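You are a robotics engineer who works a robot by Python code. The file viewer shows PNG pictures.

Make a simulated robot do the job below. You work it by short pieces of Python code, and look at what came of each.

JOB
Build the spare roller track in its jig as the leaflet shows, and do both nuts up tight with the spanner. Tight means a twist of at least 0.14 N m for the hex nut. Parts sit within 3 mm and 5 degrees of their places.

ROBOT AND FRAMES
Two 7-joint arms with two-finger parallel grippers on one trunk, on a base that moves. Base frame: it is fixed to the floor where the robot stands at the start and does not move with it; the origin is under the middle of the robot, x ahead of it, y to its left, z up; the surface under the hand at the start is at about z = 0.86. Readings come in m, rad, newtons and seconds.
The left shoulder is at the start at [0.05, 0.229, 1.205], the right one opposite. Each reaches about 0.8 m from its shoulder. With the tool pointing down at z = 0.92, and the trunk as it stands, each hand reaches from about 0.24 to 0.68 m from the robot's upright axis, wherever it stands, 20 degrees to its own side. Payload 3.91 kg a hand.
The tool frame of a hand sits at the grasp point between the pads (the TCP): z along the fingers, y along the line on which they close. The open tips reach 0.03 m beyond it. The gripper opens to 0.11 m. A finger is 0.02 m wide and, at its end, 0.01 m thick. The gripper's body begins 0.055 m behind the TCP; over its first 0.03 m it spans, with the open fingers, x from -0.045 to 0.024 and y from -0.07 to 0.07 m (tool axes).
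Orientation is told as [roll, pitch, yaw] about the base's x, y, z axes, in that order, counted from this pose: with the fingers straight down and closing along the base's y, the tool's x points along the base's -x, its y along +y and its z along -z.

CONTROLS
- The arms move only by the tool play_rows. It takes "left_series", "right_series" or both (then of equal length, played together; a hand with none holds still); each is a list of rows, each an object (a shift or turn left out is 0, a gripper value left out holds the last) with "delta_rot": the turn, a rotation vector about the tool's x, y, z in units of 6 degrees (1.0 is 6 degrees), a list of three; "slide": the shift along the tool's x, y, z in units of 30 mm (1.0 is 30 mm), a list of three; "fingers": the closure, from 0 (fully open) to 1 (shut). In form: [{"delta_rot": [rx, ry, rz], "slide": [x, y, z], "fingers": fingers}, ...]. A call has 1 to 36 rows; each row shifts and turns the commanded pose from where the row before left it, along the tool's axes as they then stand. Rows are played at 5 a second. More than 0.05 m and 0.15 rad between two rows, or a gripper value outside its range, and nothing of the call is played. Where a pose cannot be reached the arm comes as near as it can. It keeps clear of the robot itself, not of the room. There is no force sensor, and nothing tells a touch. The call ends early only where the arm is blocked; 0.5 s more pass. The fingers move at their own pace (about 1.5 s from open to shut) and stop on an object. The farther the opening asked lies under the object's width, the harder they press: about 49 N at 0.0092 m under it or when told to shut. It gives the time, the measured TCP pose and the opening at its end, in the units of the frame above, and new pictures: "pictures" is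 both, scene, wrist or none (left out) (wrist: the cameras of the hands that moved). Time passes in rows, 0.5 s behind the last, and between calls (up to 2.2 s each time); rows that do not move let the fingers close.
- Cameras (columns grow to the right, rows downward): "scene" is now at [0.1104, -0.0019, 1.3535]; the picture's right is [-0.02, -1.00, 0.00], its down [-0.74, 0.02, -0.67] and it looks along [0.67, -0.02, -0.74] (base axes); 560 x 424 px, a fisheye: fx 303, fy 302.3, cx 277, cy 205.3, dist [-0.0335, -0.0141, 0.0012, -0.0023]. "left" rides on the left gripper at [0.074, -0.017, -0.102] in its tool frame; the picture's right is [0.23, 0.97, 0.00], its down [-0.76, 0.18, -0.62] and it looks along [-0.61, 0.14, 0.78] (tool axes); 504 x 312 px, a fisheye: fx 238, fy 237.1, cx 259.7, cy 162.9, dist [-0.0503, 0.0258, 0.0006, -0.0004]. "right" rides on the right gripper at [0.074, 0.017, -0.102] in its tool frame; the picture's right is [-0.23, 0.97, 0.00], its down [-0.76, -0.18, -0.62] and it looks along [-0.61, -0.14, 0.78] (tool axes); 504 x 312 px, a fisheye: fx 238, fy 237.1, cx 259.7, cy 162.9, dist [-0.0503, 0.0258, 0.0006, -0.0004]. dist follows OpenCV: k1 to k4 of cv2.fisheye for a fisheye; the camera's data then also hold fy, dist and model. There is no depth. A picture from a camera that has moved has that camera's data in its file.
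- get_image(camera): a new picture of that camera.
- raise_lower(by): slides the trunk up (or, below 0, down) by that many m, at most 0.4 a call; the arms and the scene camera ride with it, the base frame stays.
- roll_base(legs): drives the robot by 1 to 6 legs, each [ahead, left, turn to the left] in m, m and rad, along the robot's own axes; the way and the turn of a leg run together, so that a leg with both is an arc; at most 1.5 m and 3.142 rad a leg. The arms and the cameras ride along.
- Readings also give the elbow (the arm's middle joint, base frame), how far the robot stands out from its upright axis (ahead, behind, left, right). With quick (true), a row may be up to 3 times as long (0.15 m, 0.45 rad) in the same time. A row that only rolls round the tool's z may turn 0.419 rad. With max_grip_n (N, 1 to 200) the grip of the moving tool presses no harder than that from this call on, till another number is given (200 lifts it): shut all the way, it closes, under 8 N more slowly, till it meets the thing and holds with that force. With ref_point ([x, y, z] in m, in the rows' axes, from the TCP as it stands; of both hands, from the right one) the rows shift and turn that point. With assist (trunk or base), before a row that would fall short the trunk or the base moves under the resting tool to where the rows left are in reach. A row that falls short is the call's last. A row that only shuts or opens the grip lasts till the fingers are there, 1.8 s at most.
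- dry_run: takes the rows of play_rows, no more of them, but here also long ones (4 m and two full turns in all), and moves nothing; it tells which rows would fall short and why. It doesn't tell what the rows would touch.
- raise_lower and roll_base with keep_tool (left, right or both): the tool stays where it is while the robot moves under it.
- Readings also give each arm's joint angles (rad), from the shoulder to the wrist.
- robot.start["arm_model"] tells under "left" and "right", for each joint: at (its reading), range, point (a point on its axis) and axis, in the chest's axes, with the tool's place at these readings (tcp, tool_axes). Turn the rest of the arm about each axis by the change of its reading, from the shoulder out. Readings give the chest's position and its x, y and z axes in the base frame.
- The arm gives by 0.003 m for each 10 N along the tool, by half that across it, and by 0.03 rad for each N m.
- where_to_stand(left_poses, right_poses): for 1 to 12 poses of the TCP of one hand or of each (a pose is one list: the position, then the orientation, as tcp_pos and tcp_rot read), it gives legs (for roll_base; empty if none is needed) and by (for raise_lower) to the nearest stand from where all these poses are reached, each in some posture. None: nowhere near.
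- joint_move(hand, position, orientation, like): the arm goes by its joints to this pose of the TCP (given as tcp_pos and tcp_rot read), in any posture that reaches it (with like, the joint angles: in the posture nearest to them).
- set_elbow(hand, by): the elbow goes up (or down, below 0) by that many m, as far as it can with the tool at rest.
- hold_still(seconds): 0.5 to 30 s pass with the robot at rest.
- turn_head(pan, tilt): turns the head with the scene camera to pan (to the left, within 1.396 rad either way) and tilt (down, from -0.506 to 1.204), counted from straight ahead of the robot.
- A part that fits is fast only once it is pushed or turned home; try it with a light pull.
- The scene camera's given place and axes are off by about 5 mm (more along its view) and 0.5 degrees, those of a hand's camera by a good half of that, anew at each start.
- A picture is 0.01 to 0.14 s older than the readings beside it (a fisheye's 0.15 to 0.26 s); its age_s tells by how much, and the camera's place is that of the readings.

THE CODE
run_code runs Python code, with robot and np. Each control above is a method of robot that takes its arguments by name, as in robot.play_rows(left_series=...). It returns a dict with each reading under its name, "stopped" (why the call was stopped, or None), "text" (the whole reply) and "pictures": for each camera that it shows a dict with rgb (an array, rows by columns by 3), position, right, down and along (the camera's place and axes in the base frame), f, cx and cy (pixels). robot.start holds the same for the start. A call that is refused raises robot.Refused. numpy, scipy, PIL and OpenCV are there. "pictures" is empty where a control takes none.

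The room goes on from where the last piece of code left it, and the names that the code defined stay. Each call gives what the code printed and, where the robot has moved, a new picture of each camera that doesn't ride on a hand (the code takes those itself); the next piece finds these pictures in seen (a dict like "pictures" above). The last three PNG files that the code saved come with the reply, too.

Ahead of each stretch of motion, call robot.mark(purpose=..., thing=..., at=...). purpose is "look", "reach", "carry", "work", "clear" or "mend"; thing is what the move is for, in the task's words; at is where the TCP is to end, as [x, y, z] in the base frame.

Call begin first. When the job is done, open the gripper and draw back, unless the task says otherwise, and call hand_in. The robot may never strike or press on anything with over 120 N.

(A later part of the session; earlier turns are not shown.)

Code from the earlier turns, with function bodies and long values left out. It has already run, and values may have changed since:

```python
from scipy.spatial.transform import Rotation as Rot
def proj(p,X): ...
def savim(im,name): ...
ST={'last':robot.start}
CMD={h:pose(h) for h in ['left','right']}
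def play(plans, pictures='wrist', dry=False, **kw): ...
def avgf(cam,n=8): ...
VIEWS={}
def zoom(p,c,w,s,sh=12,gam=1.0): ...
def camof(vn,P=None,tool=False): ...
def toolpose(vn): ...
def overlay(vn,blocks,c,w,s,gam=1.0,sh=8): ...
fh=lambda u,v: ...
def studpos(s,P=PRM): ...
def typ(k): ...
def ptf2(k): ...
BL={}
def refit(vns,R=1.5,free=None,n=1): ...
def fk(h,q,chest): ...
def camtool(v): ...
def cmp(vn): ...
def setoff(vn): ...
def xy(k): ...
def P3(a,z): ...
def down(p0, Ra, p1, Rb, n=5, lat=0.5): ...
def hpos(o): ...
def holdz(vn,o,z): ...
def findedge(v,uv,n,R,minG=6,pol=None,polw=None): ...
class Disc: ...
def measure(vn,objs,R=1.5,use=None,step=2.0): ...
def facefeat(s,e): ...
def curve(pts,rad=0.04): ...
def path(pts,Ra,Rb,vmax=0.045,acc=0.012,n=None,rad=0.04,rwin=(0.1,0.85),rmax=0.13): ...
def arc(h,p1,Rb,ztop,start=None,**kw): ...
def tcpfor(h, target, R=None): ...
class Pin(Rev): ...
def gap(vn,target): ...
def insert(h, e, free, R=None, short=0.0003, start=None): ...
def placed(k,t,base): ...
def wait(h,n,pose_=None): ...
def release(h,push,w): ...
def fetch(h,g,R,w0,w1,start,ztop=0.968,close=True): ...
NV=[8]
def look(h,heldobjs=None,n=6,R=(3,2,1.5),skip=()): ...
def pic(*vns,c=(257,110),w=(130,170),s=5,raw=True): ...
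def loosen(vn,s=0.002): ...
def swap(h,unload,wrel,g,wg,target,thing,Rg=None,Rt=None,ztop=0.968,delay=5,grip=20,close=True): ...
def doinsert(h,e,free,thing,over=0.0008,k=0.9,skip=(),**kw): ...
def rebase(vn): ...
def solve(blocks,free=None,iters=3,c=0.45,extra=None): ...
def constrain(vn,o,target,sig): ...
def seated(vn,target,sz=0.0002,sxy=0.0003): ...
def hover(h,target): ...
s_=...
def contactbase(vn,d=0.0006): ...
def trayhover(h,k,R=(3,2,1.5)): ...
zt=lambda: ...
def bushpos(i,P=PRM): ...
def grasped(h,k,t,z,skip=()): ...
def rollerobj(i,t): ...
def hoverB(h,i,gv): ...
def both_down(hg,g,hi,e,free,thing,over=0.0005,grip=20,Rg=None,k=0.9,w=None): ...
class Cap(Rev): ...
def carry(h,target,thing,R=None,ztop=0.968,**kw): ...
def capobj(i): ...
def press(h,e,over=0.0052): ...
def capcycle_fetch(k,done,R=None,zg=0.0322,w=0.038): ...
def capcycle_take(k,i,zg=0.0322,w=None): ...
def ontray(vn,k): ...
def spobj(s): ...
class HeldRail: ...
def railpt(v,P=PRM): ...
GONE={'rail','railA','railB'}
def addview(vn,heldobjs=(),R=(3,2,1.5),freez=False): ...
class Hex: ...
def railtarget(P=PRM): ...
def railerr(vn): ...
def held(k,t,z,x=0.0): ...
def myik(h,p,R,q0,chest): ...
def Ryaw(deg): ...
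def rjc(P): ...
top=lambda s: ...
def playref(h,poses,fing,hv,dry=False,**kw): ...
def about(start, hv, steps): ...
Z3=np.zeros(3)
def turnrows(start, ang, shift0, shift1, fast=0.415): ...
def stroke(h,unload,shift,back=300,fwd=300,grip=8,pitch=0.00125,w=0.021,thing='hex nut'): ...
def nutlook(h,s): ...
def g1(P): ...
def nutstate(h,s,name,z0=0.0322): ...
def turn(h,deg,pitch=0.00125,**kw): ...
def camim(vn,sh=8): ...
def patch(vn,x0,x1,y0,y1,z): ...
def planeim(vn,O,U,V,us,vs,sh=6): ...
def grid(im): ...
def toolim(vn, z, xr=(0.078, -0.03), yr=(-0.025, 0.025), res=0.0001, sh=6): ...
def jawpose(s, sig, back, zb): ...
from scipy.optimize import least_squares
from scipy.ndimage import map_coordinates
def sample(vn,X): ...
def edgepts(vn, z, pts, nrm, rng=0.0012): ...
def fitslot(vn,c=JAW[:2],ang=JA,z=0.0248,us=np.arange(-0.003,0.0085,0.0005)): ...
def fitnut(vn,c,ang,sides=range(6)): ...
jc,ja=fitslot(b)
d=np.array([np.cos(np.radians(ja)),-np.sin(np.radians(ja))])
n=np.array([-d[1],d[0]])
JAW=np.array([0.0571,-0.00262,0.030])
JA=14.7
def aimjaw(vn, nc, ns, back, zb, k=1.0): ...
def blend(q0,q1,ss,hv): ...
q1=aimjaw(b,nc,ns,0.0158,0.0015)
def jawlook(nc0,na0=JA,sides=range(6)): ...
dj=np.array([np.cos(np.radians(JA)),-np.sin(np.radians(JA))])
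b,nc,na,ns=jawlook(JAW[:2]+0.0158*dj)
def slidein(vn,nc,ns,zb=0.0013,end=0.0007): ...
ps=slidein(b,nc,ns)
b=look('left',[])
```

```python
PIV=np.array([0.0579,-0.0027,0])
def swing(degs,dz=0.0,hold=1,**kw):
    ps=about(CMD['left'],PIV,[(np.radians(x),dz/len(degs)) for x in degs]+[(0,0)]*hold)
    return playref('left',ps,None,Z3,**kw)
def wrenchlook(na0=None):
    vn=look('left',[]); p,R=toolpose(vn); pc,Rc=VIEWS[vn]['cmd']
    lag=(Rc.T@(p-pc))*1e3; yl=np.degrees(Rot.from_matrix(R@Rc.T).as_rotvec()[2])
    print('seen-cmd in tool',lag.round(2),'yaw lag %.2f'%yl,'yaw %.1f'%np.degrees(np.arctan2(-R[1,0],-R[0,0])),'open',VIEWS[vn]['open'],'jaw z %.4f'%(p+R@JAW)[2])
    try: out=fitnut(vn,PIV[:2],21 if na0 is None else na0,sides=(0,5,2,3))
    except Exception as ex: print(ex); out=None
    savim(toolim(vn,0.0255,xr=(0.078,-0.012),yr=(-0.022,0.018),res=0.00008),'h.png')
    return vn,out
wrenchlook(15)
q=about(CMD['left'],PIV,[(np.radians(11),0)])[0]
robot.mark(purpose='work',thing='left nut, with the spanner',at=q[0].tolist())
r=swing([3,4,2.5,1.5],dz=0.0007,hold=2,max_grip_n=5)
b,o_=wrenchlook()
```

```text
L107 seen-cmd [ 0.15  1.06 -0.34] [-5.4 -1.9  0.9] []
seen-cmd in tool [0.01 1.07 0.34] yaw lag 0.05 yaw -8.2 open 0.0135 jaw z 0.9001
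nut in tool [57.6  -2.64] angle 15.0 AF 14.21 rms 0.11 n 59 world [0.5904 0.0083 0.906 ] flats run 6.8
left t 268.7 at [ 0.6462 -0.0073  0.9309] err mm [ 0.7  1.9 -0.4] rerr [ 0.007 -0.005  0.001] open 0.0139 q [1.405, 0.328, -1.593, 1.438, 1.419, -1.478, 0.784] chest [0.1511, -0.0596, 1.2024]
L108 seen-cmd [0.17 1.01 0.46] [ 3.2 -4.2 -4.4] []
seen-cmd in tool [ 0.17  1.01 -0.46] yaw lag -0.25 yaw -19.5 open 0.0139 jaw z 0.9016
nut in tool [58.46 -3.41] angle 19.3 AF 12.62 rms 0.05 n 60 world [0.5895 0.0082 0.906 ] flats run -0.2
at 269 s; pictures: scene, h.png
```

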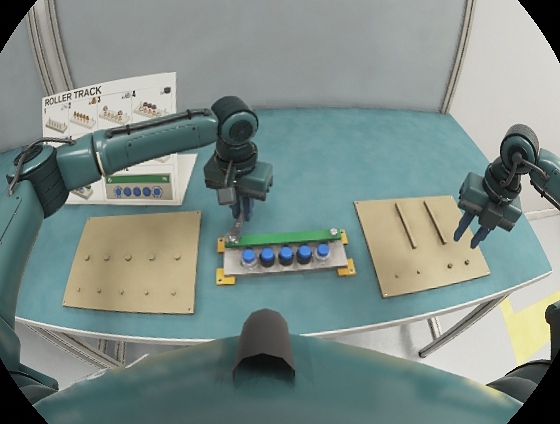

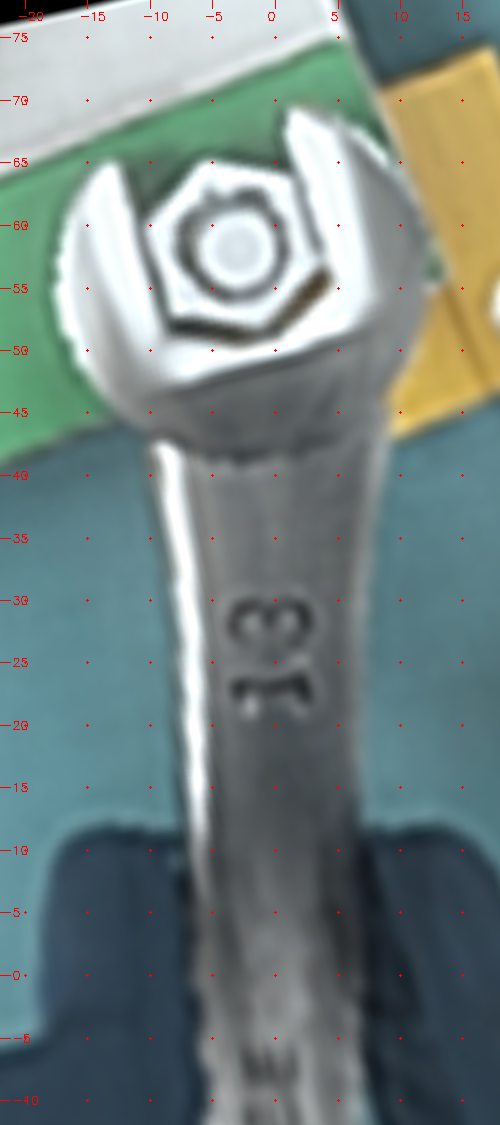

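```python
tot=11; HIST=[]
while tot<32:
    r=swing([1.5,1.5],hold=1); tot+=3
    b,o_=wrenchlook(19.5); p,R=toolpose(b); lag=(CMD['left'][1].T@(p-CMD['left'][0]))*1e3
    HIST.append((tot,r['left_opening'],round(lag[1],2),None if o_ is None else round(o_[2],1)))
    if r['left_opening']>0.01425 or lag[1]>2.3: break
print(HIST)
```

```text
left t 269.5 at [ 0.6455 -0.0106  0.9321] err mm [1.  1.4 0.8] rerr [ 0.002  0.002 -0.001] open 0.0139 q [1.403, 0.321, -1.592, 1.435, 1.422, -1.478, 0.731] chest [0.151, -0.0596, 1.2024]
L109 seen-cmd [0.49 1.58 0.52] [-2.8  0.4  4.7] []
seen-cmd in tool [ 0.14  1.65 -0.52] yaw lag 0.27 yaw -22.0 open 0.0139 jaw z 0.9018
nut in tool [57.61 -3.09] angle 16.4 AF 14.27 rms 0.28 n 53 world [0.5904 0.0082 0.906 ] flats run -5.6
left t 270.1 at [ 0.6449 -0.0135  0.9308] err mm [ 1.5  1.4 -0.5] rerr [ 0.004 -0.001  0.002] open 0.0139 q [1.405, 0.318, -1.593, 1.436, 1.421, -1.478, 0.691] chest [0.1511, -0.0595, 1.2024]
L110 seen-cmd [0.66 1.96 0.41] [-0.7 -0.5 10. ] []
seen-cmd in tool [ 0.24  2.05 -0.41] yaw lag 0.57 yaw -24.7 open 0.0139 jaw z 0.9016
nut in tool [57.49 -3.28] angle 18.0 AF 14.36 rms 0.12 n 58 world [0.5905 0.0081 0.906 ] flats run -6.6
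left t 270.8 at [ 0.6442 -0.0169  0.93  ] err mm [ 2.   0.7 -1.3] rerr [0.006 0.005 0.005] open 0.0139 q [1.405, 0.305, -1.593, 1.428, 1.426, -1.484, 0.641] chest [0.151, -0.0595, 1.2024]
L111 seen-cmd [0.85 1.8  0.27] [ 1.2  1.3 12.2] []
seen-cmd in tool [ 0.1   1.99 -0.27] yaw lag 0.70 yaw -27.5 open 0.0139 jaw z 0.9017
nut in tool [58.46 -3.37] angle 19.7 AF 12.65 rms 0.05 n 57 world [0.5896 0.0082 0.906 ] flats run -7.8
left t 271.5 at [ 0.6413 -0.0195  0.9312] err mm [ 0.5  0.8 -0.1] rerr [0.005 0.001 0.004] open 0.0138 q [1.405, 0.3, -1.595, 1.433, 1.422, -1.482, 0.599] chest [0.1511, -0.0595, 1.2024]
L112 seen-cmd [0.87 1.59 0.29] [ 2.5  3.6 12.9] []
seen-cmd in tool [ 0.08  1.81 -0.29] yaw lag 0.74 yaw -30.5 open 0.0138 jaw z 0.9018
nut in tool [57.54 -2.93] angle 18.5 AF 14.34 rms 0.13 n 58 world [0.5905 0.008  0.906 ] flats run -12.0
left t 272.4 at [ 0.6394 -0.0206  0.93  ] err mm [ 0.1  2.4 -1.3] rerr [ 0.001 -0.001  0.005] open 0.0138 q [1.403, 0.298, -1.595, 1.438, 1.421, -1.478, 0.553] chest [0.1509, -0.0595, 1.2024]
L113 seen-cmd [0.26 0.94 0.73] [-2.  -1.1  0. ] []
seen-cmd in tool [ 0.32  0.93 -0.73] yaw lag 0.00 yaw -34.2 open 0.0138 jaw z 0.9019
nut in tool [58.51 -3.18] angle 19.2 AF 12.65 rms 0.04 n 59 world [0.5894 0.0082 0.906 ] flats run -15.0
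left t 273.3 at [ 0.6386 -0.0234  0.9309] err mm [ 1.   2.1 -0.4] rerr [-0.    -0.002  0.003] open 0.0139 q [1.403, 0.297, -1.595, 1.442, 1.419, -1.477, 0.508] chest [0.1509, -0.0597, 1.2024]
L114 seen-cmd [0.63 1.4  0.59] [-2.5 -2.   4.4] []
seen-cmd in tool [ 0.35  1.49 -0.59] yaw lag 0.25 yaw -37.0 open 0.0139 jaw z 0.9017
nut in tool [57.64 -3.32] angle 16.1 AF 14.25 rms 0.21 n 54 world [0.5903 0.0079 0.906 ] flats run -20.9
left t 274.0 at [ 0.637  -0.0245  0.9315] err mm [1.2 3.5 0.2] rerr [-0.001 -0.004  0.003] open 0.014 q [1.403, 0.295, -1.595, 1.447, 1.419, -1.477, 0.463] chest [0.1509, -0.0598, 1.2024]
L115 seen-cmd [1.27 2.27 0.73] [-4.1 -1.1 11. ] []
seen-cmd in tool [ 0.5   2.56 -0.73] yaw lag 0.63 yaw -39.6 open 0.014 jaw z 0.9018
nut in tool [58.06 -2.13] angle 17.5 AF 12.56 rms 0.21 n 52 world [0.5911 0.0096 0.906 ] flats run -22.1
[(14, 0.0139, np.float64(1.65), np.float64(-5.6)), (17, 0.0139, np.float64(2.05), np.float64(-6.6)), (20, 0.0139, np.float64(1.99), np.float64(-7.8)), (23, 0.0138, np.float64(1.81), np.float64(-12.0)), (26, 0.0138, np.float64(0.93), np.float64(-15.0)), (29, 0.0139, np.float64(1.49), np.float64(-20.9)), (32, 0.014, np.float64(2.56), np.float64(-22.1))]
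at 274 s; pictures: scene, h.png
```

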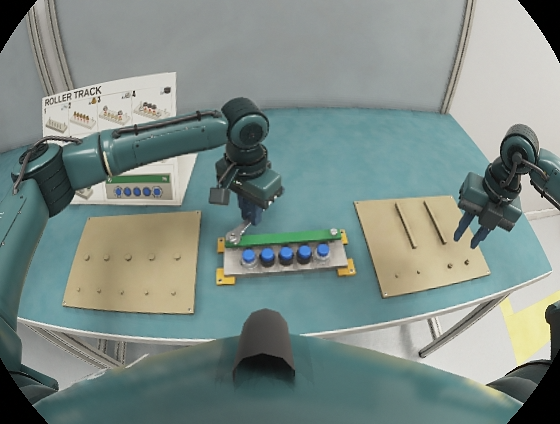

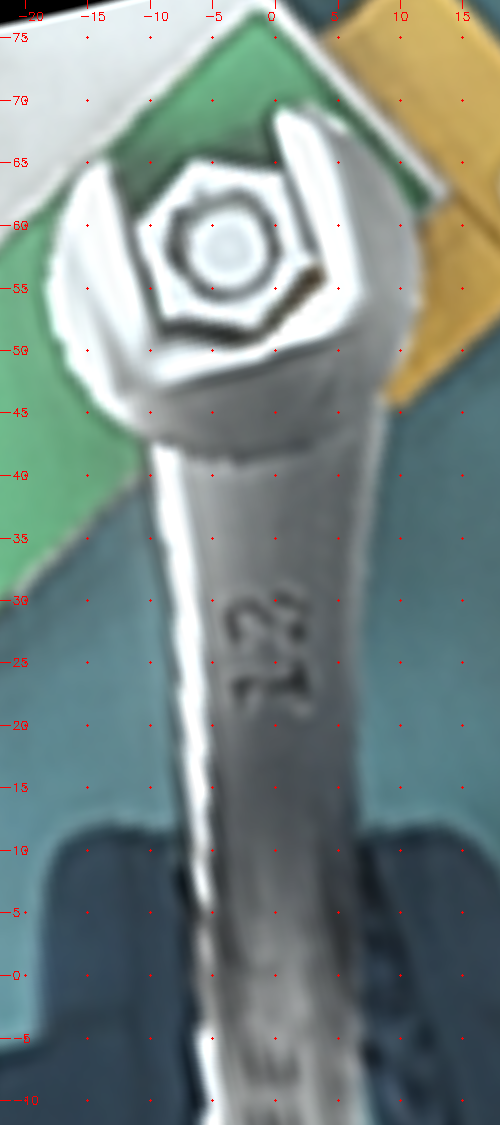

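```python
GONE.add('nutLJ')
def wrenchlook(na0=20):
    vn=look('left',[]); p,R=toolpose(vn); pc,Rc=VIEWS[vn]['cmd']
    lag=(Rc.T@(p-pc))*1e3; yl=np.degrees(Rot.from_matrix(R@Rc.T).as_rotvec()[2])
    print('  seen-cmd in tool',lag.round(2),'yaw lag %.2f'%yl,'yaw %.1f'%np.degrees(np.arctan2(-R[1,0],-R[0,0])),'open',VIEWS[vn]['open'],'jaw z %.4f'%(p+R@JAW)[2])
    st=R.T@(P3(studpos(SIDE)[:2],0.906)-p)
    try: out=fitnut(vn,st[:2]+[0.0004,0],na0,sides=(0,5,2,3))
    except Exception as ex: print(ex); out=None
    savim(toolim(vn,0.0255,xr=(0.078,-0.012),yr=(-0.022,0.018),res=0.00008),'h.png')
    return vn,out
SIDE=1
while tot<53:
    r=swing([1.5,1.5],hold=1); tot+=3
    b,o_=wrenchlook(); p,R=toolpose(b); lag=(CMD['left'][1].T@(p-CMD['left'][0]))*1e3
    HIST.append((tot,r['left_opening'],round(lag[1],2),None if o_ is None else round(o_[2],1)))
    if r['left_opening']>0.01425 or lag[1]>3.8: break
print([tuple(float(x) for x in h) for h in HIST])
```

```text
left t 274.7 at [ 0.6348 -0.0282  0.9321] err mm [0.9 2.1 0.8] rerr [0.008 0.001 0.003] open 0.014 q [1.407, 0.281, -1.599, 1.443, 1.419, -1.485, 0.417] chest [0.1509, -0.0595, 1.2024]
L116 seen-cmd [1.44 2.08 1.19] [ 3.1  2.1 10.8] []
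  seen-cmd in tool [ 0.37  2.5  -1.19] yaw lag 0.62 yaw -42.6 open 0.014 jaw z 0.9027
nut in tool [58.42 -4.26] angle 19.8 AF 12.71 rms 0.07 n 57 world [0.5894 0.0083 0.906 ] flats run -22.8
left t 275.6 at [ 0.633  -0.0316  0.9318] err mm [1.1 1.  0.5] rerr [0.004 0.002 0.001] open 0.0139 q [1.405, 0.279, -1.599, 1.45, 1.419, -1.484, 0.375] chest [0.151, -0.0594, 1.2024]
L117 seen-cmd [0.86 1.31 1.29] [ 1.5 -0.6  2.2] []
  seen-cmd in tool [ 0.36  1.53 -1.29] yaw lag 0.13 yaw -46.1 open 0.0139 jaw z 0.9026
nut in tool [58.51 -3.83] angle 20.4 AF 12.68 rms 0.05 n 57 world [0.5894 0.0083 0.906 ] flats run -25.7
left t 276.2 at [ 0.6321 -0.0339  0.9316] err mm [2.4 0.8 0.3] rerr [ 0.006 -0.005  0.006] open 0.0139 q [1.407, 0.278, -1.6, 1.459, 1.415, -1.484, 0.335] chest [0.1511, -0.0597, 1.2024]
L118 seen-cmd [1.02 1.22 1.14] [ 3.5 -2.  10.2] []
  seen-cmd in tool [ 0.25  1.57 -1.14] yaw lag 0.59 yaw -48.7 open 0.0139 jaw z 0.9025
nut in tool [58.57 -3.5 ] angle 18.9 AF 12.70 rms 0.09 n 60 world [0.5895 0.0083 0.906 ] flats run -29.7
left t 277.1 at [ 0.6286 -0.0357  0.9314] err mm [1.1 1.  0.1] rerr [ 0.002 -0.005 -0.001] open 0.0139 q [1.431, 0.278, -1.627, 1.473, 1.442, -1.464, 0.291] chest [0.1507, -0.0589, 1.1998]
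L119 seen-cmd [0.41 0.79 0.49] [-2.6 -0.7  0.5] []
  seen-cmd in tool [ 0.37  0.81 -0.49] yaw lag 0.03 yaw -52.2 open 0.0139 jaw z 0.9016
nut in tool [58.6  -3.26] angle 18.6 AF 12.69 rms 0.06 n 58 world [0.5894 0.0083 0.906 ] flats run -33.6
left t 277.7 at [ 0.6255 -0.0385  0.9311] err mm [ 0.4  0.1 -0.2] rerr [-0.002 -0.001 -0.001] open 0.0139 q [1.429, 0.276, -1.627, 1.477, 1.442, -1.464, 0.248] chest [0.1505, -0.0591, 1.1999]
L120 seen-cmd [0.99 1.2  0.33] [-2.2  0.1  6.3] []
  seen-cmd in tool [ 0.43  1.49 -0.33] yaw lag 0.36 yaw -54.9 open 0.0139 jaw z 0.9015
nut in tool [58.5  -3.63] angle 19.7 AF 12.67 rms 0.07 n 58 world [0.5895 0.0083 0.906 ] flats run -35.2
left t 278.4 at [ 0.6236 -0.0388  0.9317] err mm [0.9 1.6 0.4] rerr [-0.001  0.     0.006] open 0.014 q [1.428, 0.272, -1.627, 1.48, 1.442, -1.464, 0.202] chest [0.1503, -0.059, 1.1999]
L121 seen-cmd [ 1.53  1.52 -0.18] [-2.7  0.4 10. ] []
  seen-cmd in tool [0.49 2.11 0.18] yaw lag 0.57 yaw -57.7 open 0.014 jaw z 0.9010
nut in tool [58.39 -4.08] angle 19.7 AF 12.65 rms 0.07 n 56 world [0.5895 0.0082 0.906 ] flats run -38.0
left t 279.1 at [ 0.6222 -0.0401  0.9308] err mm [ 2.1  2.  -0.5] rerr [0.    0.001 0.002] open 0.014 q [1.429, 0.271, -1.628, 1.489, 1.442, -1.466, 0.161] chest [0.1506, -0.0589, 1.1999]
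L122 seen-cmd [ 1.91  1.53 -0.35] [-0.4  2.2 13. ] []
  seen-cmd in tool [0.42 2.4  0.35] yaw lag 0.75 yaw -60.5 open 0.014 jaw z 0.9010
nut in tool [58.36 -4.21] angle 20.0 AF 12.65 rms 0.07 n 56 world [0.5896 0.0082 0.906 ] flats run -40.5
[(14.0, 0.0139, 1.65, -5.6), (17.0, 0.0139, 2.05, -6.6), (20.0, 0.0139, 1.99, -7.8), (23.0, 0.0138, 1.81, -12.0), (26.0, 0.0138, 0.93, -15.0), (29.0, 0.0139, 1.49, -20.9), (32.0, 0.014, 2.56, -22.1), (35.0, 0.014, 2.5, -22.8), (38.0, 0.0139, 1.53, -25.7), (41.0, 0.0139, 1.57, -29.7), (44.0, 0.0139, 0.81, -33.6), (47.0, 0.0139, 1.49, -35.2), (50.0, 0.014, 2.11, -38.0), (53.0, 0.014, 2.4, -40.5)]
at 279 s; pictures: scene, h.png
```

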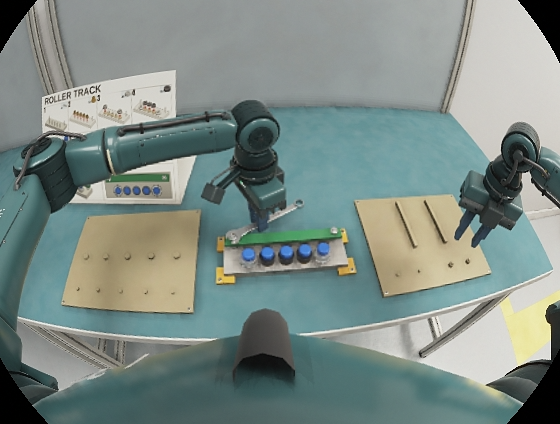

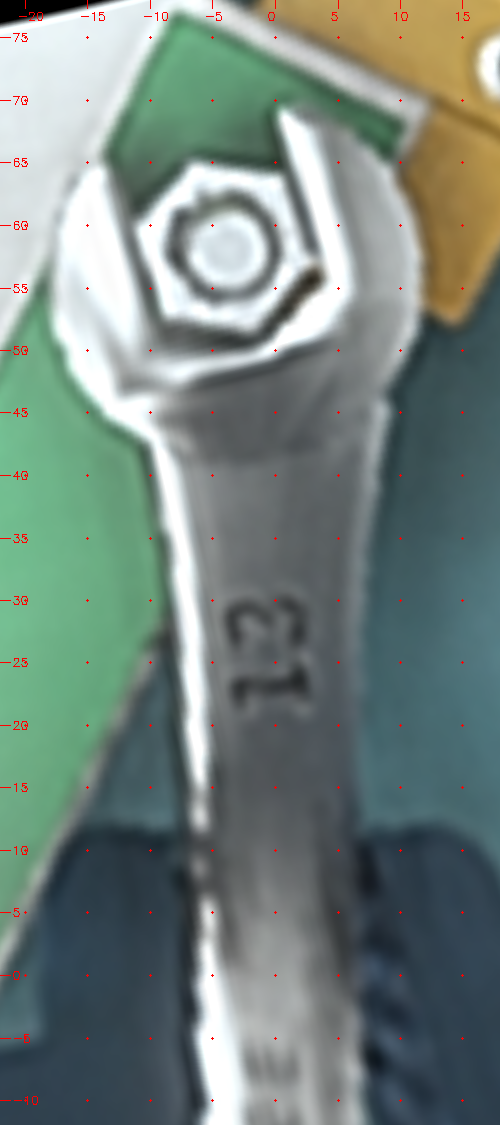

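```python
first=True
while tot<68:
    r=swing([1.5,1.5],dz=0.0006 if first else 0.0,hold=1,max_grip_n=2.5); tot+=3; first=False
    b,o_=wrenchlook(); p,R=toolpose(b); lag=(CMD['left'][1].T@(p-CMD['left'][0]))*1e3
    HIST.append((tot,r['left_opening'],round(lag[1],2),None if o_ is None else round(o_[2],1)))
    if r['left_opening']>0.01435 or lag[1]>3.8: break
print([tuple(float(x) for x in h) for h in HIST[-7:]])
savim(zoom(VIEWS[b],(252,130),(500,260),3,sh=8)[0],'g.png')
```

```text
left t 279.9 at [ 0.6195 -0.0428  0.9298] err mm [ 2.   0.8 -2.1] rerr [ 0.001 -0.003  0.   ] open 0.014 q [1.429, 0.269, -1.63, 1.499, 1.436, -1.466, 0.119] chest [0.1505, -0.0588, 1.1999]
L123 seen-cmd [ 1.26  1.1  -0.77] [ 0.7 -1.8  3.6] []
  seen-cmd in tool [0.44 1.61 0.77] yaw lag 0.21 yaw -64.0 open 0.014 jaw z 0.9011
nut in tool [58.37 -4.19] angle 20.2 AF 12.63 rms 0.10 n 55 world [0.5895 0.0082 0.906 ] flats run -43.8
left t 280.8 at [ 0.6177 -0.0433  0.9305] err mm [ 2.9  1.7 -1.4] rerr [0.005 0.003 0.001] open 0.0141 q [1.431, 0.264, -1.628, 1.497, 1.442, -1.473, 0.072] chest [0.1506, -0.0588, 1.1999]
L124 seen-cmd [1.59 1.15 0.07] [ 3.   3.4 -1.6] []
  seen-cmd in tool [ 0.45  1.91 -0.07] yaw lag -0.09 yaw -67.3 open 0.0141 jaw z 0.9022
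nut in tool [58.32 -4.69] angle 20.6 AF 12.68 rms 0.06 n 56 world [0.5895 0.0083 0.906 ] flats run -46.7
left t 281.7 at [ 0.6133 -0.0464  0.9327] err mm [ 1.3 -0.2  0.8] rerr [0.003 0.001 0.001] open 0.0141 q [1.429, 0.265, -1.628, 1.51, 1.44, -1.471, 0.03] chest [0.1504, -0.0586, 1.1999]
L125 seen-cmd [1.99 1.08 0.16] [1.4 3.9 4. ] []
  seen-cmd in tool [ 0.34  2.23 -0.16] yaw lag 0.23 yaw -70.0 open 0.0141 jaw z 0.9022
nut in tool [58.34 -4.66] angle 20.4 AF 12.68 rms 0.04 n 54 world [0.5896 0.0082 0.906 ] flats run -49.6
left t 282.4 at [ 0.6116 -0.0457  0.9319] err mm [2.4 1.6 0. ] rerr [0.007 0.001 0.003] open 0.0145 q [1.431, 0.262, -1.632, 1.515, 1.44, -1.475, -0.012] chest [0.1505, -0.0588, 1.1999]
L126 seen-cmd [3.5  1.22 0.33] [ 6.4  5.  11.6] []
  seen-cmd in tool [ 0.15  3.71 -0.33] yaw lag 0.66 yaw -72.6 open 0.0145 jaw z 0.9027
nut in tool [58.44 -5.63] angle 20.2 AF 12.69 rms 0.05 n 57 world [0.5897 0.0082 0.906 ] flats run -52.4
[(47.0, 0.0139, 1.49, -35.2), (50.0, 0.014, 2.11, -38.0), (53.0, 0.014, 2.4, -40.5), (56.0, 0.014, 1.61, -43.8), (59.0, 0.0141, 1.91, -46.7), (62.0, 0.0141, 2.23, -49.6), (65.0, 0.0145, 3.71, -52.4)]
at 282 s; pictures: scene, h.png, g.png
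```

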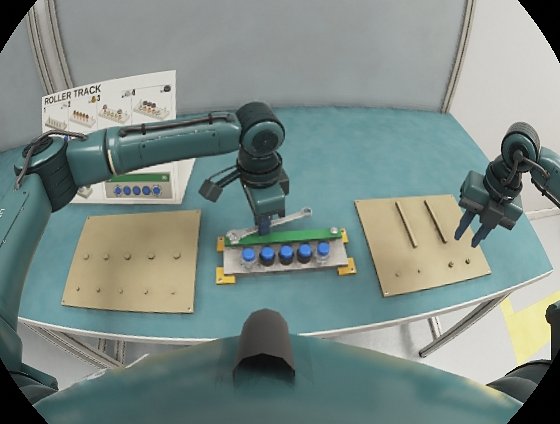

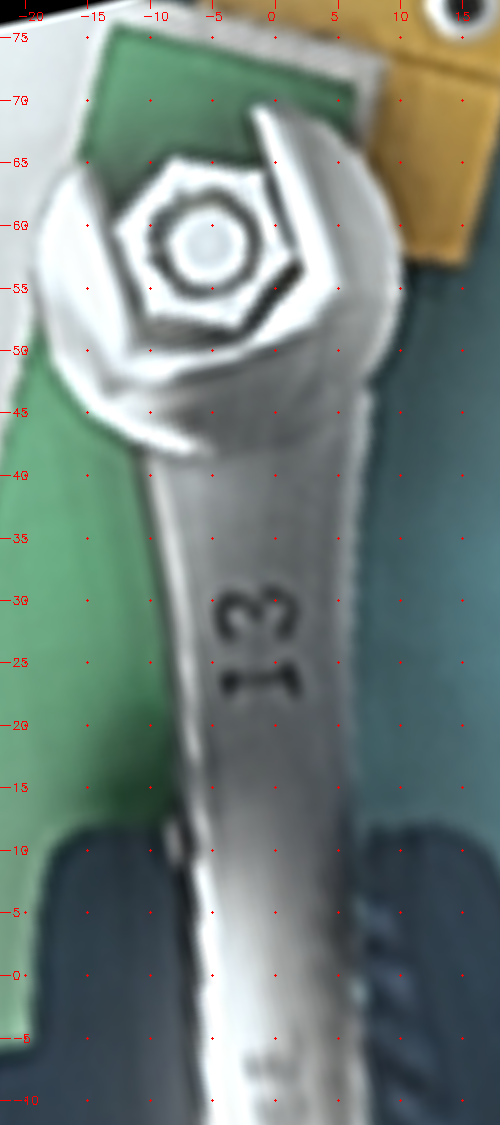

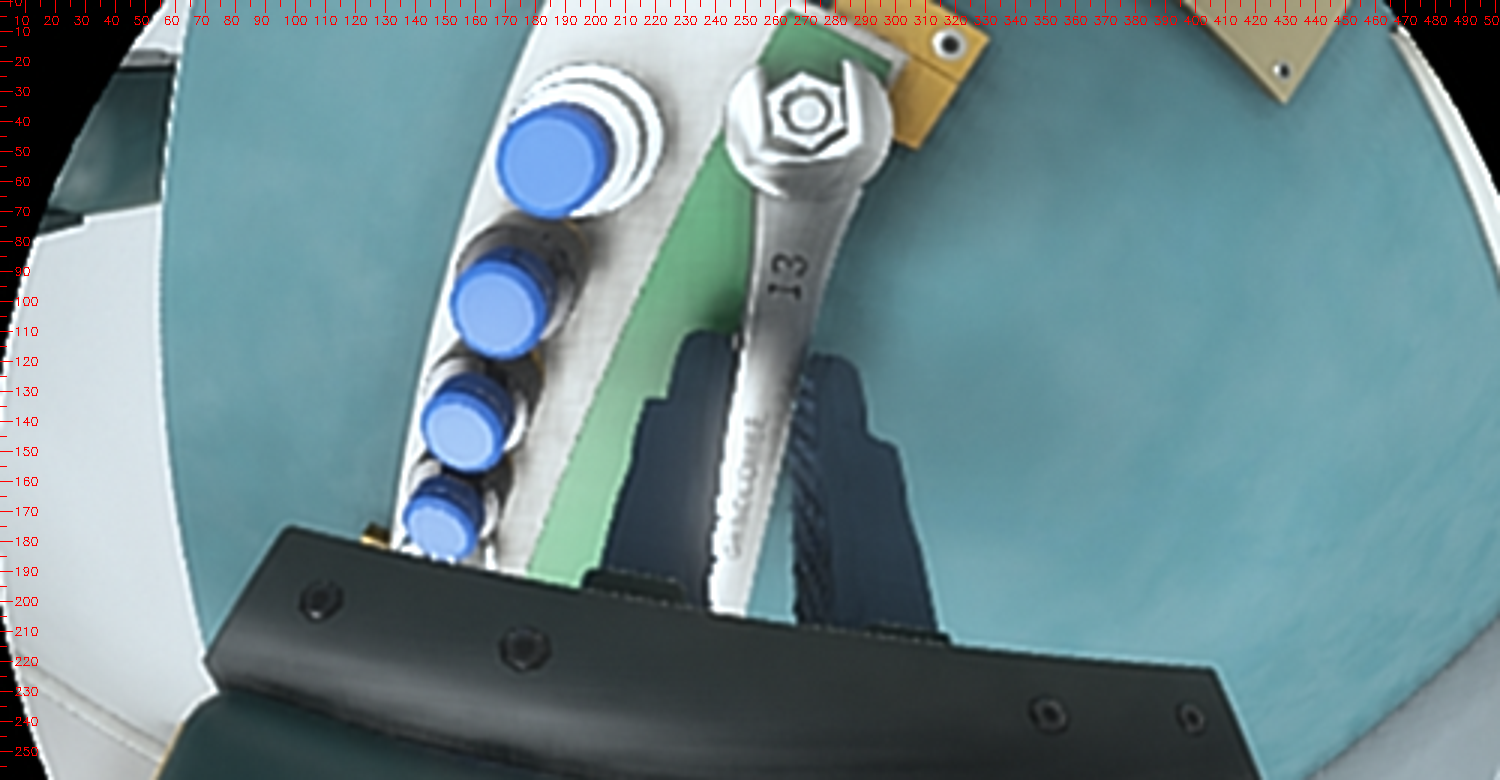

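```python
vs=['L106','L122','L124','L125','L126']
savim(np.hstack([toolim(v,0.0255,xr=(0.074,-0.05),yr=(-0.021,0.015),res=0.00012) for v in vs]),'h.png')
for v in ['L106','L108','L113','L115','L119','L122','L123','L124','L125','L126']:
    p,R=toolpose(v); st=R.T@(P3(studpos(1)[:2],0.906)-p); a0=JA+np.degrees((JAW[1]-st[1])/0.048)
    print(v,end=' '); jc,ja=fitslot(v,c=np.array([0.0571,st[1]]),ang=a0,us=np.arange(0.0062,0.0096,0.0003))
s_=avgf('scene',10); savim(zoom(s_,(275,225),(110,60),10,sh=8)[0],'g.png')
```

```text
L106 slot centre [57.19 -2.39] angle 16.0 width 14.67 sides [ 2.6 -2.8]
L108 slot centre [57.05 -3.46] angle 15.2 width 13.24 sides [-0.7  0.7]
L113 slot centre [57.09 -2.95] angle 16.3 width 14.21 sides [ 1.5 -1. ]
L115 slot centre [57.03 -4.16] angle 16.1 width 13.92 sides [ 0.3 -0.4]
L119 slot centre [57.05 -3.1 ] angle 15.1 width 15.36 sides [ 5.3 -3.3]
L122 slot centre [56.95 -4.4 ] angle 13.2 width 15.37 sides [ 4.2 -2.5]
L123 slot centre [56.98 -4.19] angle 14.6 width 15.44 sides [ 4.2 -2.5]
L124 slot centre [56.99 -4.68] angle 16.0 width 14.83 sides [ 2.  -0.2]
L125 Traceback (most recent call last):
  File "code116", line 5, in <module>
    print(v,end=' '); jc,ja=fitslot(v,c=np.array([0.0571,st[1]]),ang=a0,us=np.arange(0.0062,0.0096,0.0003))
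                            ~~~~~~~^^^^^^^^^^^^^^^^^^^^^^^^^^^^^^^^^^^^^^^^^^^^^^^^^^^^^^^^^^^^^^^^^^^^^^^^
  File "code109", line 19, in fitslot
    E=edgepts(vn,z,[c+u*d+sg*0.0066*n for u in us],[sg*n]*len(us),0.001); uu=(E[:,:2]-c)@d; vv=(E[:,:2]-c)@n
                                                                              ~^^^^^^
IndexError: too many indices for array: array is 1-dimensional, but 2 were indexed
at 282 s; pictures: h.png
```

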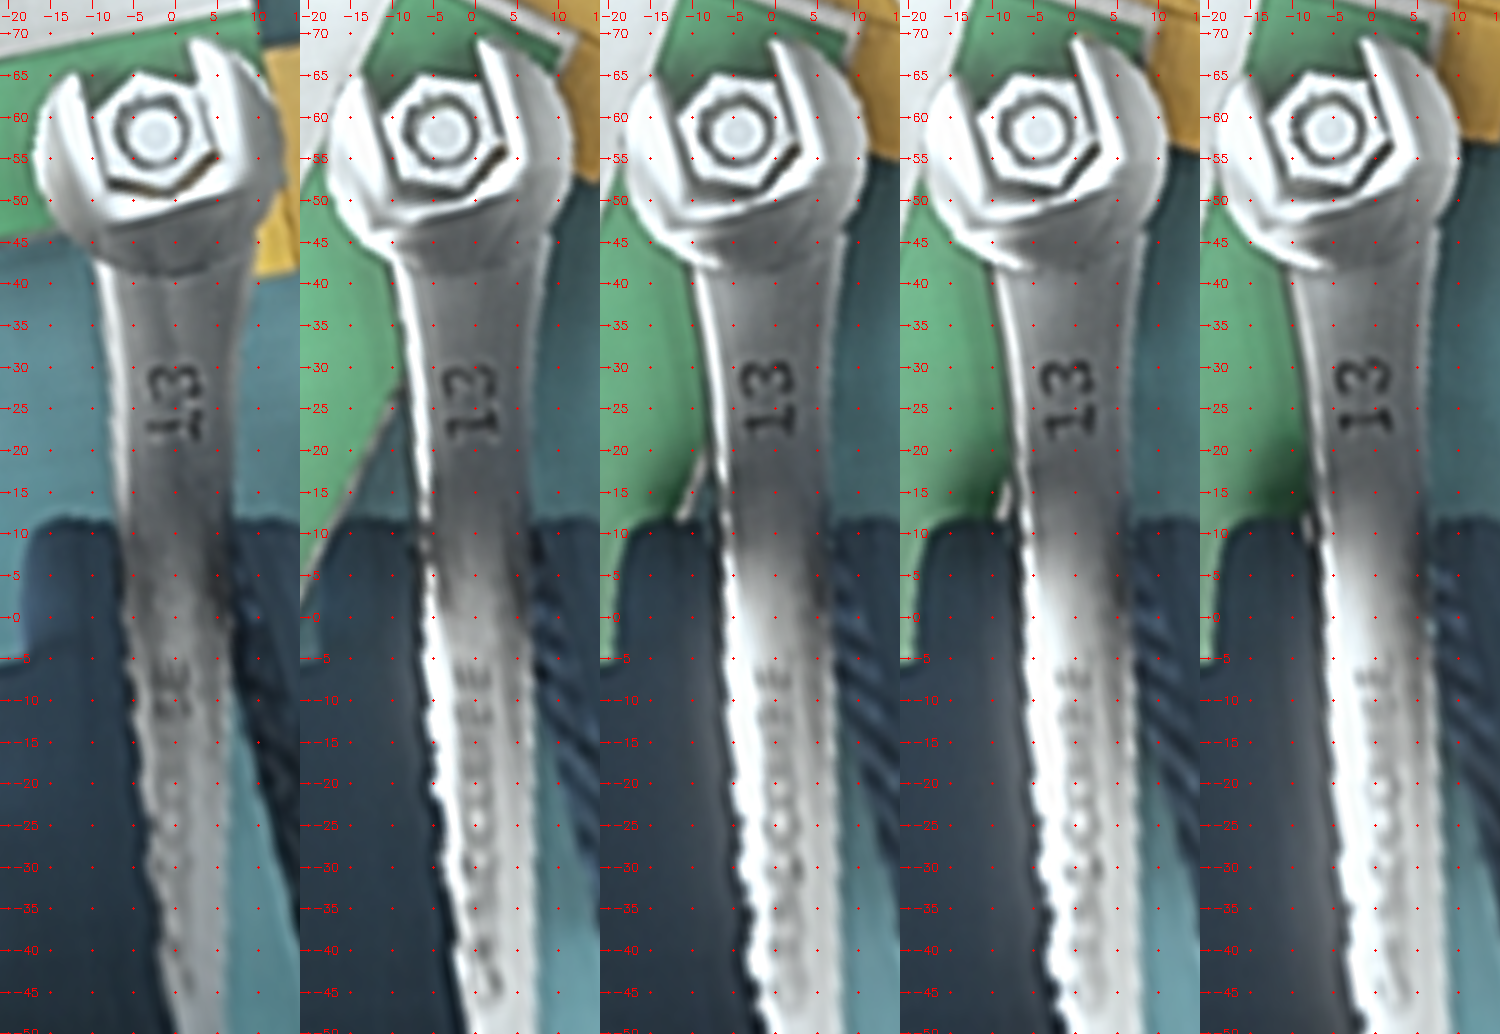

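```python
first=True
while tot<71:
    r=swing([1.0,1.0],dz=-0.0008 if first else 0.0,hold=1,max_grip_n=2.5); tot+=2; first=False
    b,o_=wrenchlook(21); p,R=toolpose(b); lag=(CMD['left'][1].T@(p-CMD['left'][0]))*1e3
    HIST.append((tot,r['left_opening'],round(lag[1],2),None if o_ is None else round(o_[2],1)))
    if r['left_opening']>0.0152 or lag[1]>4.8: break
print([tuple(float(x) for x in h) for h in HIST[-7:]])
vs=['L125','L126']+['L%d'%i for i in range(127,NV[0])]
savim(np.hstack([toolim(v,0.0255,xr=(0.074,-0.05),yr=(-0.021,0.015),res=0.00012) for v in vs]),'h.png')
```

```text
left t 283.1 at [ 0.6102 -0.0476  0.9328] err mm [2.9 0.3 1.7] rerr [ 0.005 -0.004  0.   ] open 0.0147 q [1.429, 0.265, -1.632, 1.529, 1.435, -1.47, -0.038] chest [0.1504, -0.0588, 1.2]
L127 seen-cmd [2.83 1.   1.37] [0.  0.1 7.9] []
  seen-cmd in tool [ 0.25  2.99 -1.37] yaw lag 0.46 yaw -74.8 open 0.0147 jaw z 0.9024
nut in tool [58.56 -5.28] angle 20.9 AF 12.70 rms 0.06 n 58 world [0.5896 0.0082 0.906 ] flats run -53.9
left t 284.0 at [ 0.6086 -0.0477  0.9323] err mm [3.3 0.8 1.2] rerr [0.001 0.001 0.   ] open 0.0147 q [1.429, 0.267, -1.632, 1.534, 1.438, -1.47, -0.07] chest [0.1505, -0.059, 1.1999]
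L128 seen-cmd [2.26 0.48 0.5 ] [1.9 2.3 1.5] []
  seen-cmd in tool [-0.03  2.31 -0.5 ] yaw lag 0.08 yaw -77.2 open 0.0147 jaw z 0.9017
nut in tool [58.65 -4.91] angle 20.5 AF 12.63 rms 0.06 n 60 world [0.5897 0.0081 0.906 ] flats run -56.7
left t 284.7 at [ 0.6051 -0.048   0.9309] err mm [ 1.7  1.  -0.2] rerr [ 0.001  0.    -0.002] open 0.0147 q [1.429, 0.269, -1.632, 1.543, 1.435, -1.468, -0.099] chest [0.1505, -0.059, 1.2]
L129 seen-cmd [2.29 0.44 0.34] [-0.5  1.8  2.5] []
  seen-cmd in tool [ 0.01  2.34 -0.34] yaw lag 0.14 yaw -79.1 open 0.0147 jaw z 0.9014
nut in tool [58.63 -4.99] angle 20.2 AF 12.64 rms 0.04 n 60 world [0.5896 0.0081 0.906 ] flats run -58.9
[(56.0, 0.014, 1.61, -43.8), (59.0, 0.0141, 1.91, -46.7), (62.0, 0.0141, 2.23, -49.6), (65.0, 0.0145, 3.71, -52.4), (67.0, 0.0147, 2.99, -53.9), (69.0, 0.0147, 2.31, -56.7), (71.0, 0.0147, 2.34, -58.9)]
at 285 s; pictures: scene, h.png
```

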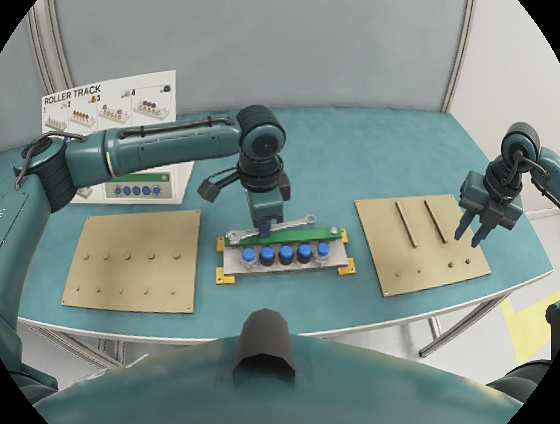

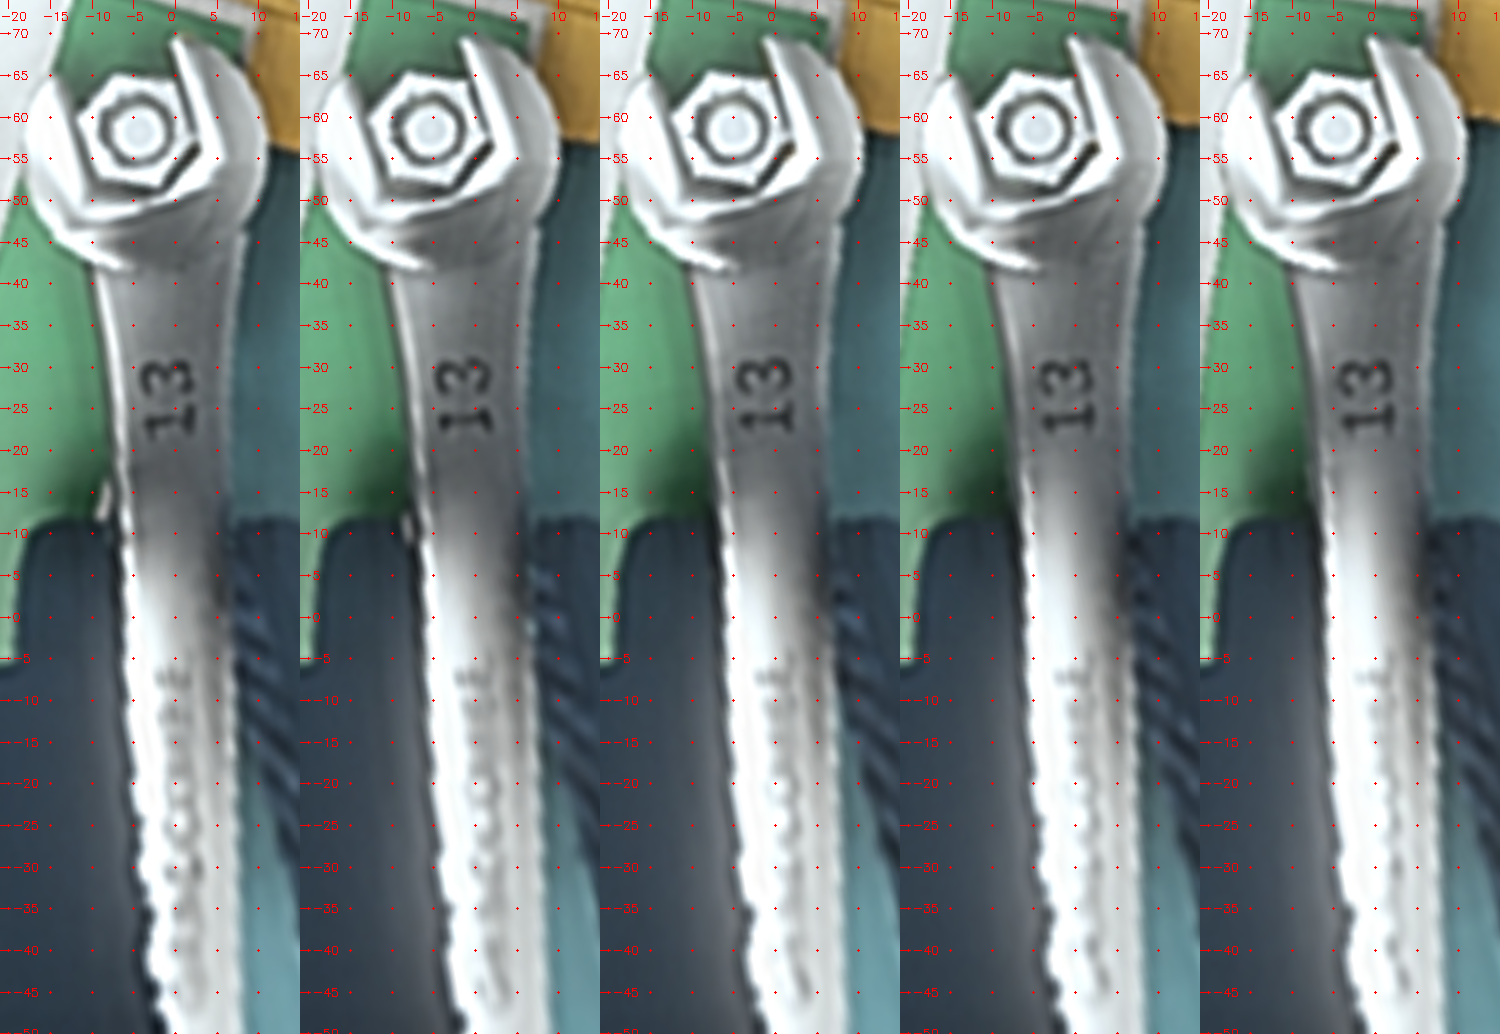

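```python
for F in [3.0,3.6,4.4,5.5,7,10]:
    r=robot.play_rows(left_series=[{'fingers':1.0}],max_grip_n=F); ST['last']=r
    print(F,r['t'],r['left_opening'],r['left_tcp_pos'])
    if r['left_opening']<0.01425: break
b,o_=wrenchlook(21)
```

```text
3.0 284.9 0.0147 [0.6051, -0.048, 0.9308]
3.6 285.2 0.0147 [0.605, -0.048, 0.9307]
4.4 285.5 0.0147 [0.605, -0.048, 0.9307]
5.5 285.8 0.0147 [0.605, -0.048, 0.9307]
7 286.1 0.0147 [0.6049, -0.048, 0.9307]
10 286.6 0.0143 [0.605, -0.048, 0.9308]
L130 seen-cmd [1.71 0.43 0.18] [-1.1  0.7 -3.5] []
  seen-cmd in tool [ 0.1   1.76 -0.18] yaw lag -0.20 yaw -79.4 open 0.0143 jaw z 0.9012
nut in tool [58.6  -4.93] angle 20.9 AF 12.63 rms 0.05 n 60 world [0.5895 0.0081 0.906 ] flats run -58.5
at 287 s; pictures: scene, h.png
```

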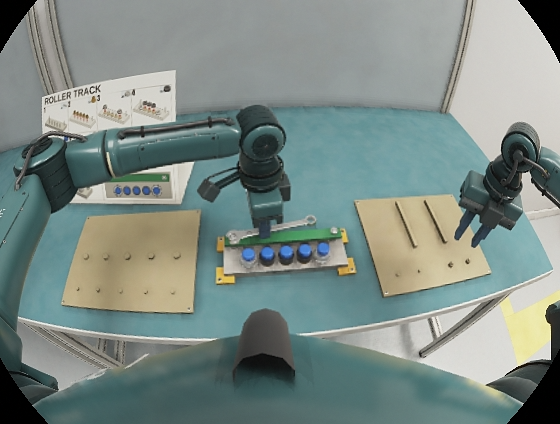

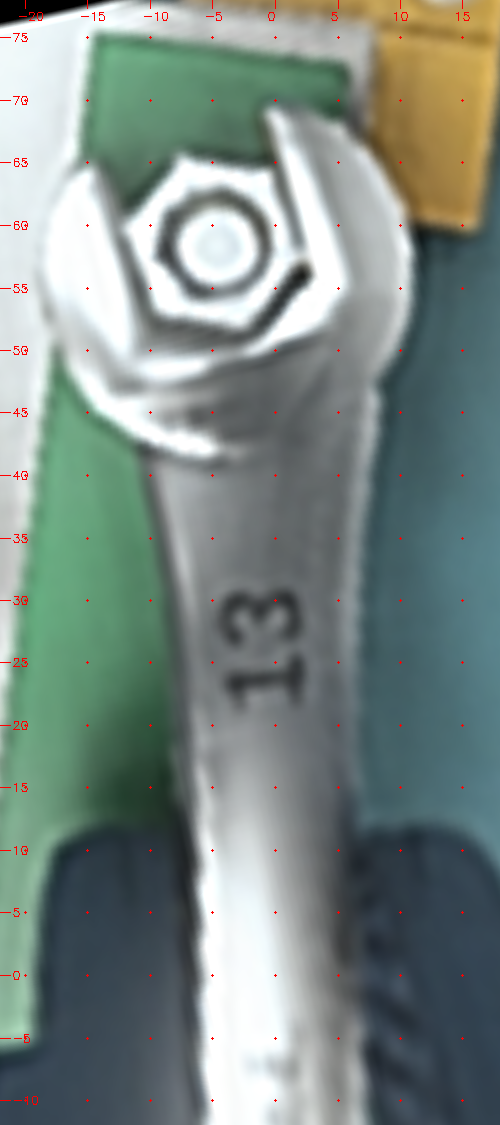

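```python
vs=['L103','L106','L113','L125','L130']
savim(np.hstack([toolim(v,0.0255,xr=(0.035,-0.03),yr=(-0.011,0.011),res=0.00007) for v in vs]),'h.png')
savim(np.hstack([toolim(v,0.0255,xr=(0.074,0.036),yr=(-0.021,0.015),res=0.00008) for v in ['L105','L106','L130']]),'g.png')
s_=avgf('scene',10); savim(zoom(s_,(275,225),(110,60),10,sh=8)[0],'i.png')
```

```text
at 287 s; pictures: h.png, g.png, i.png
```

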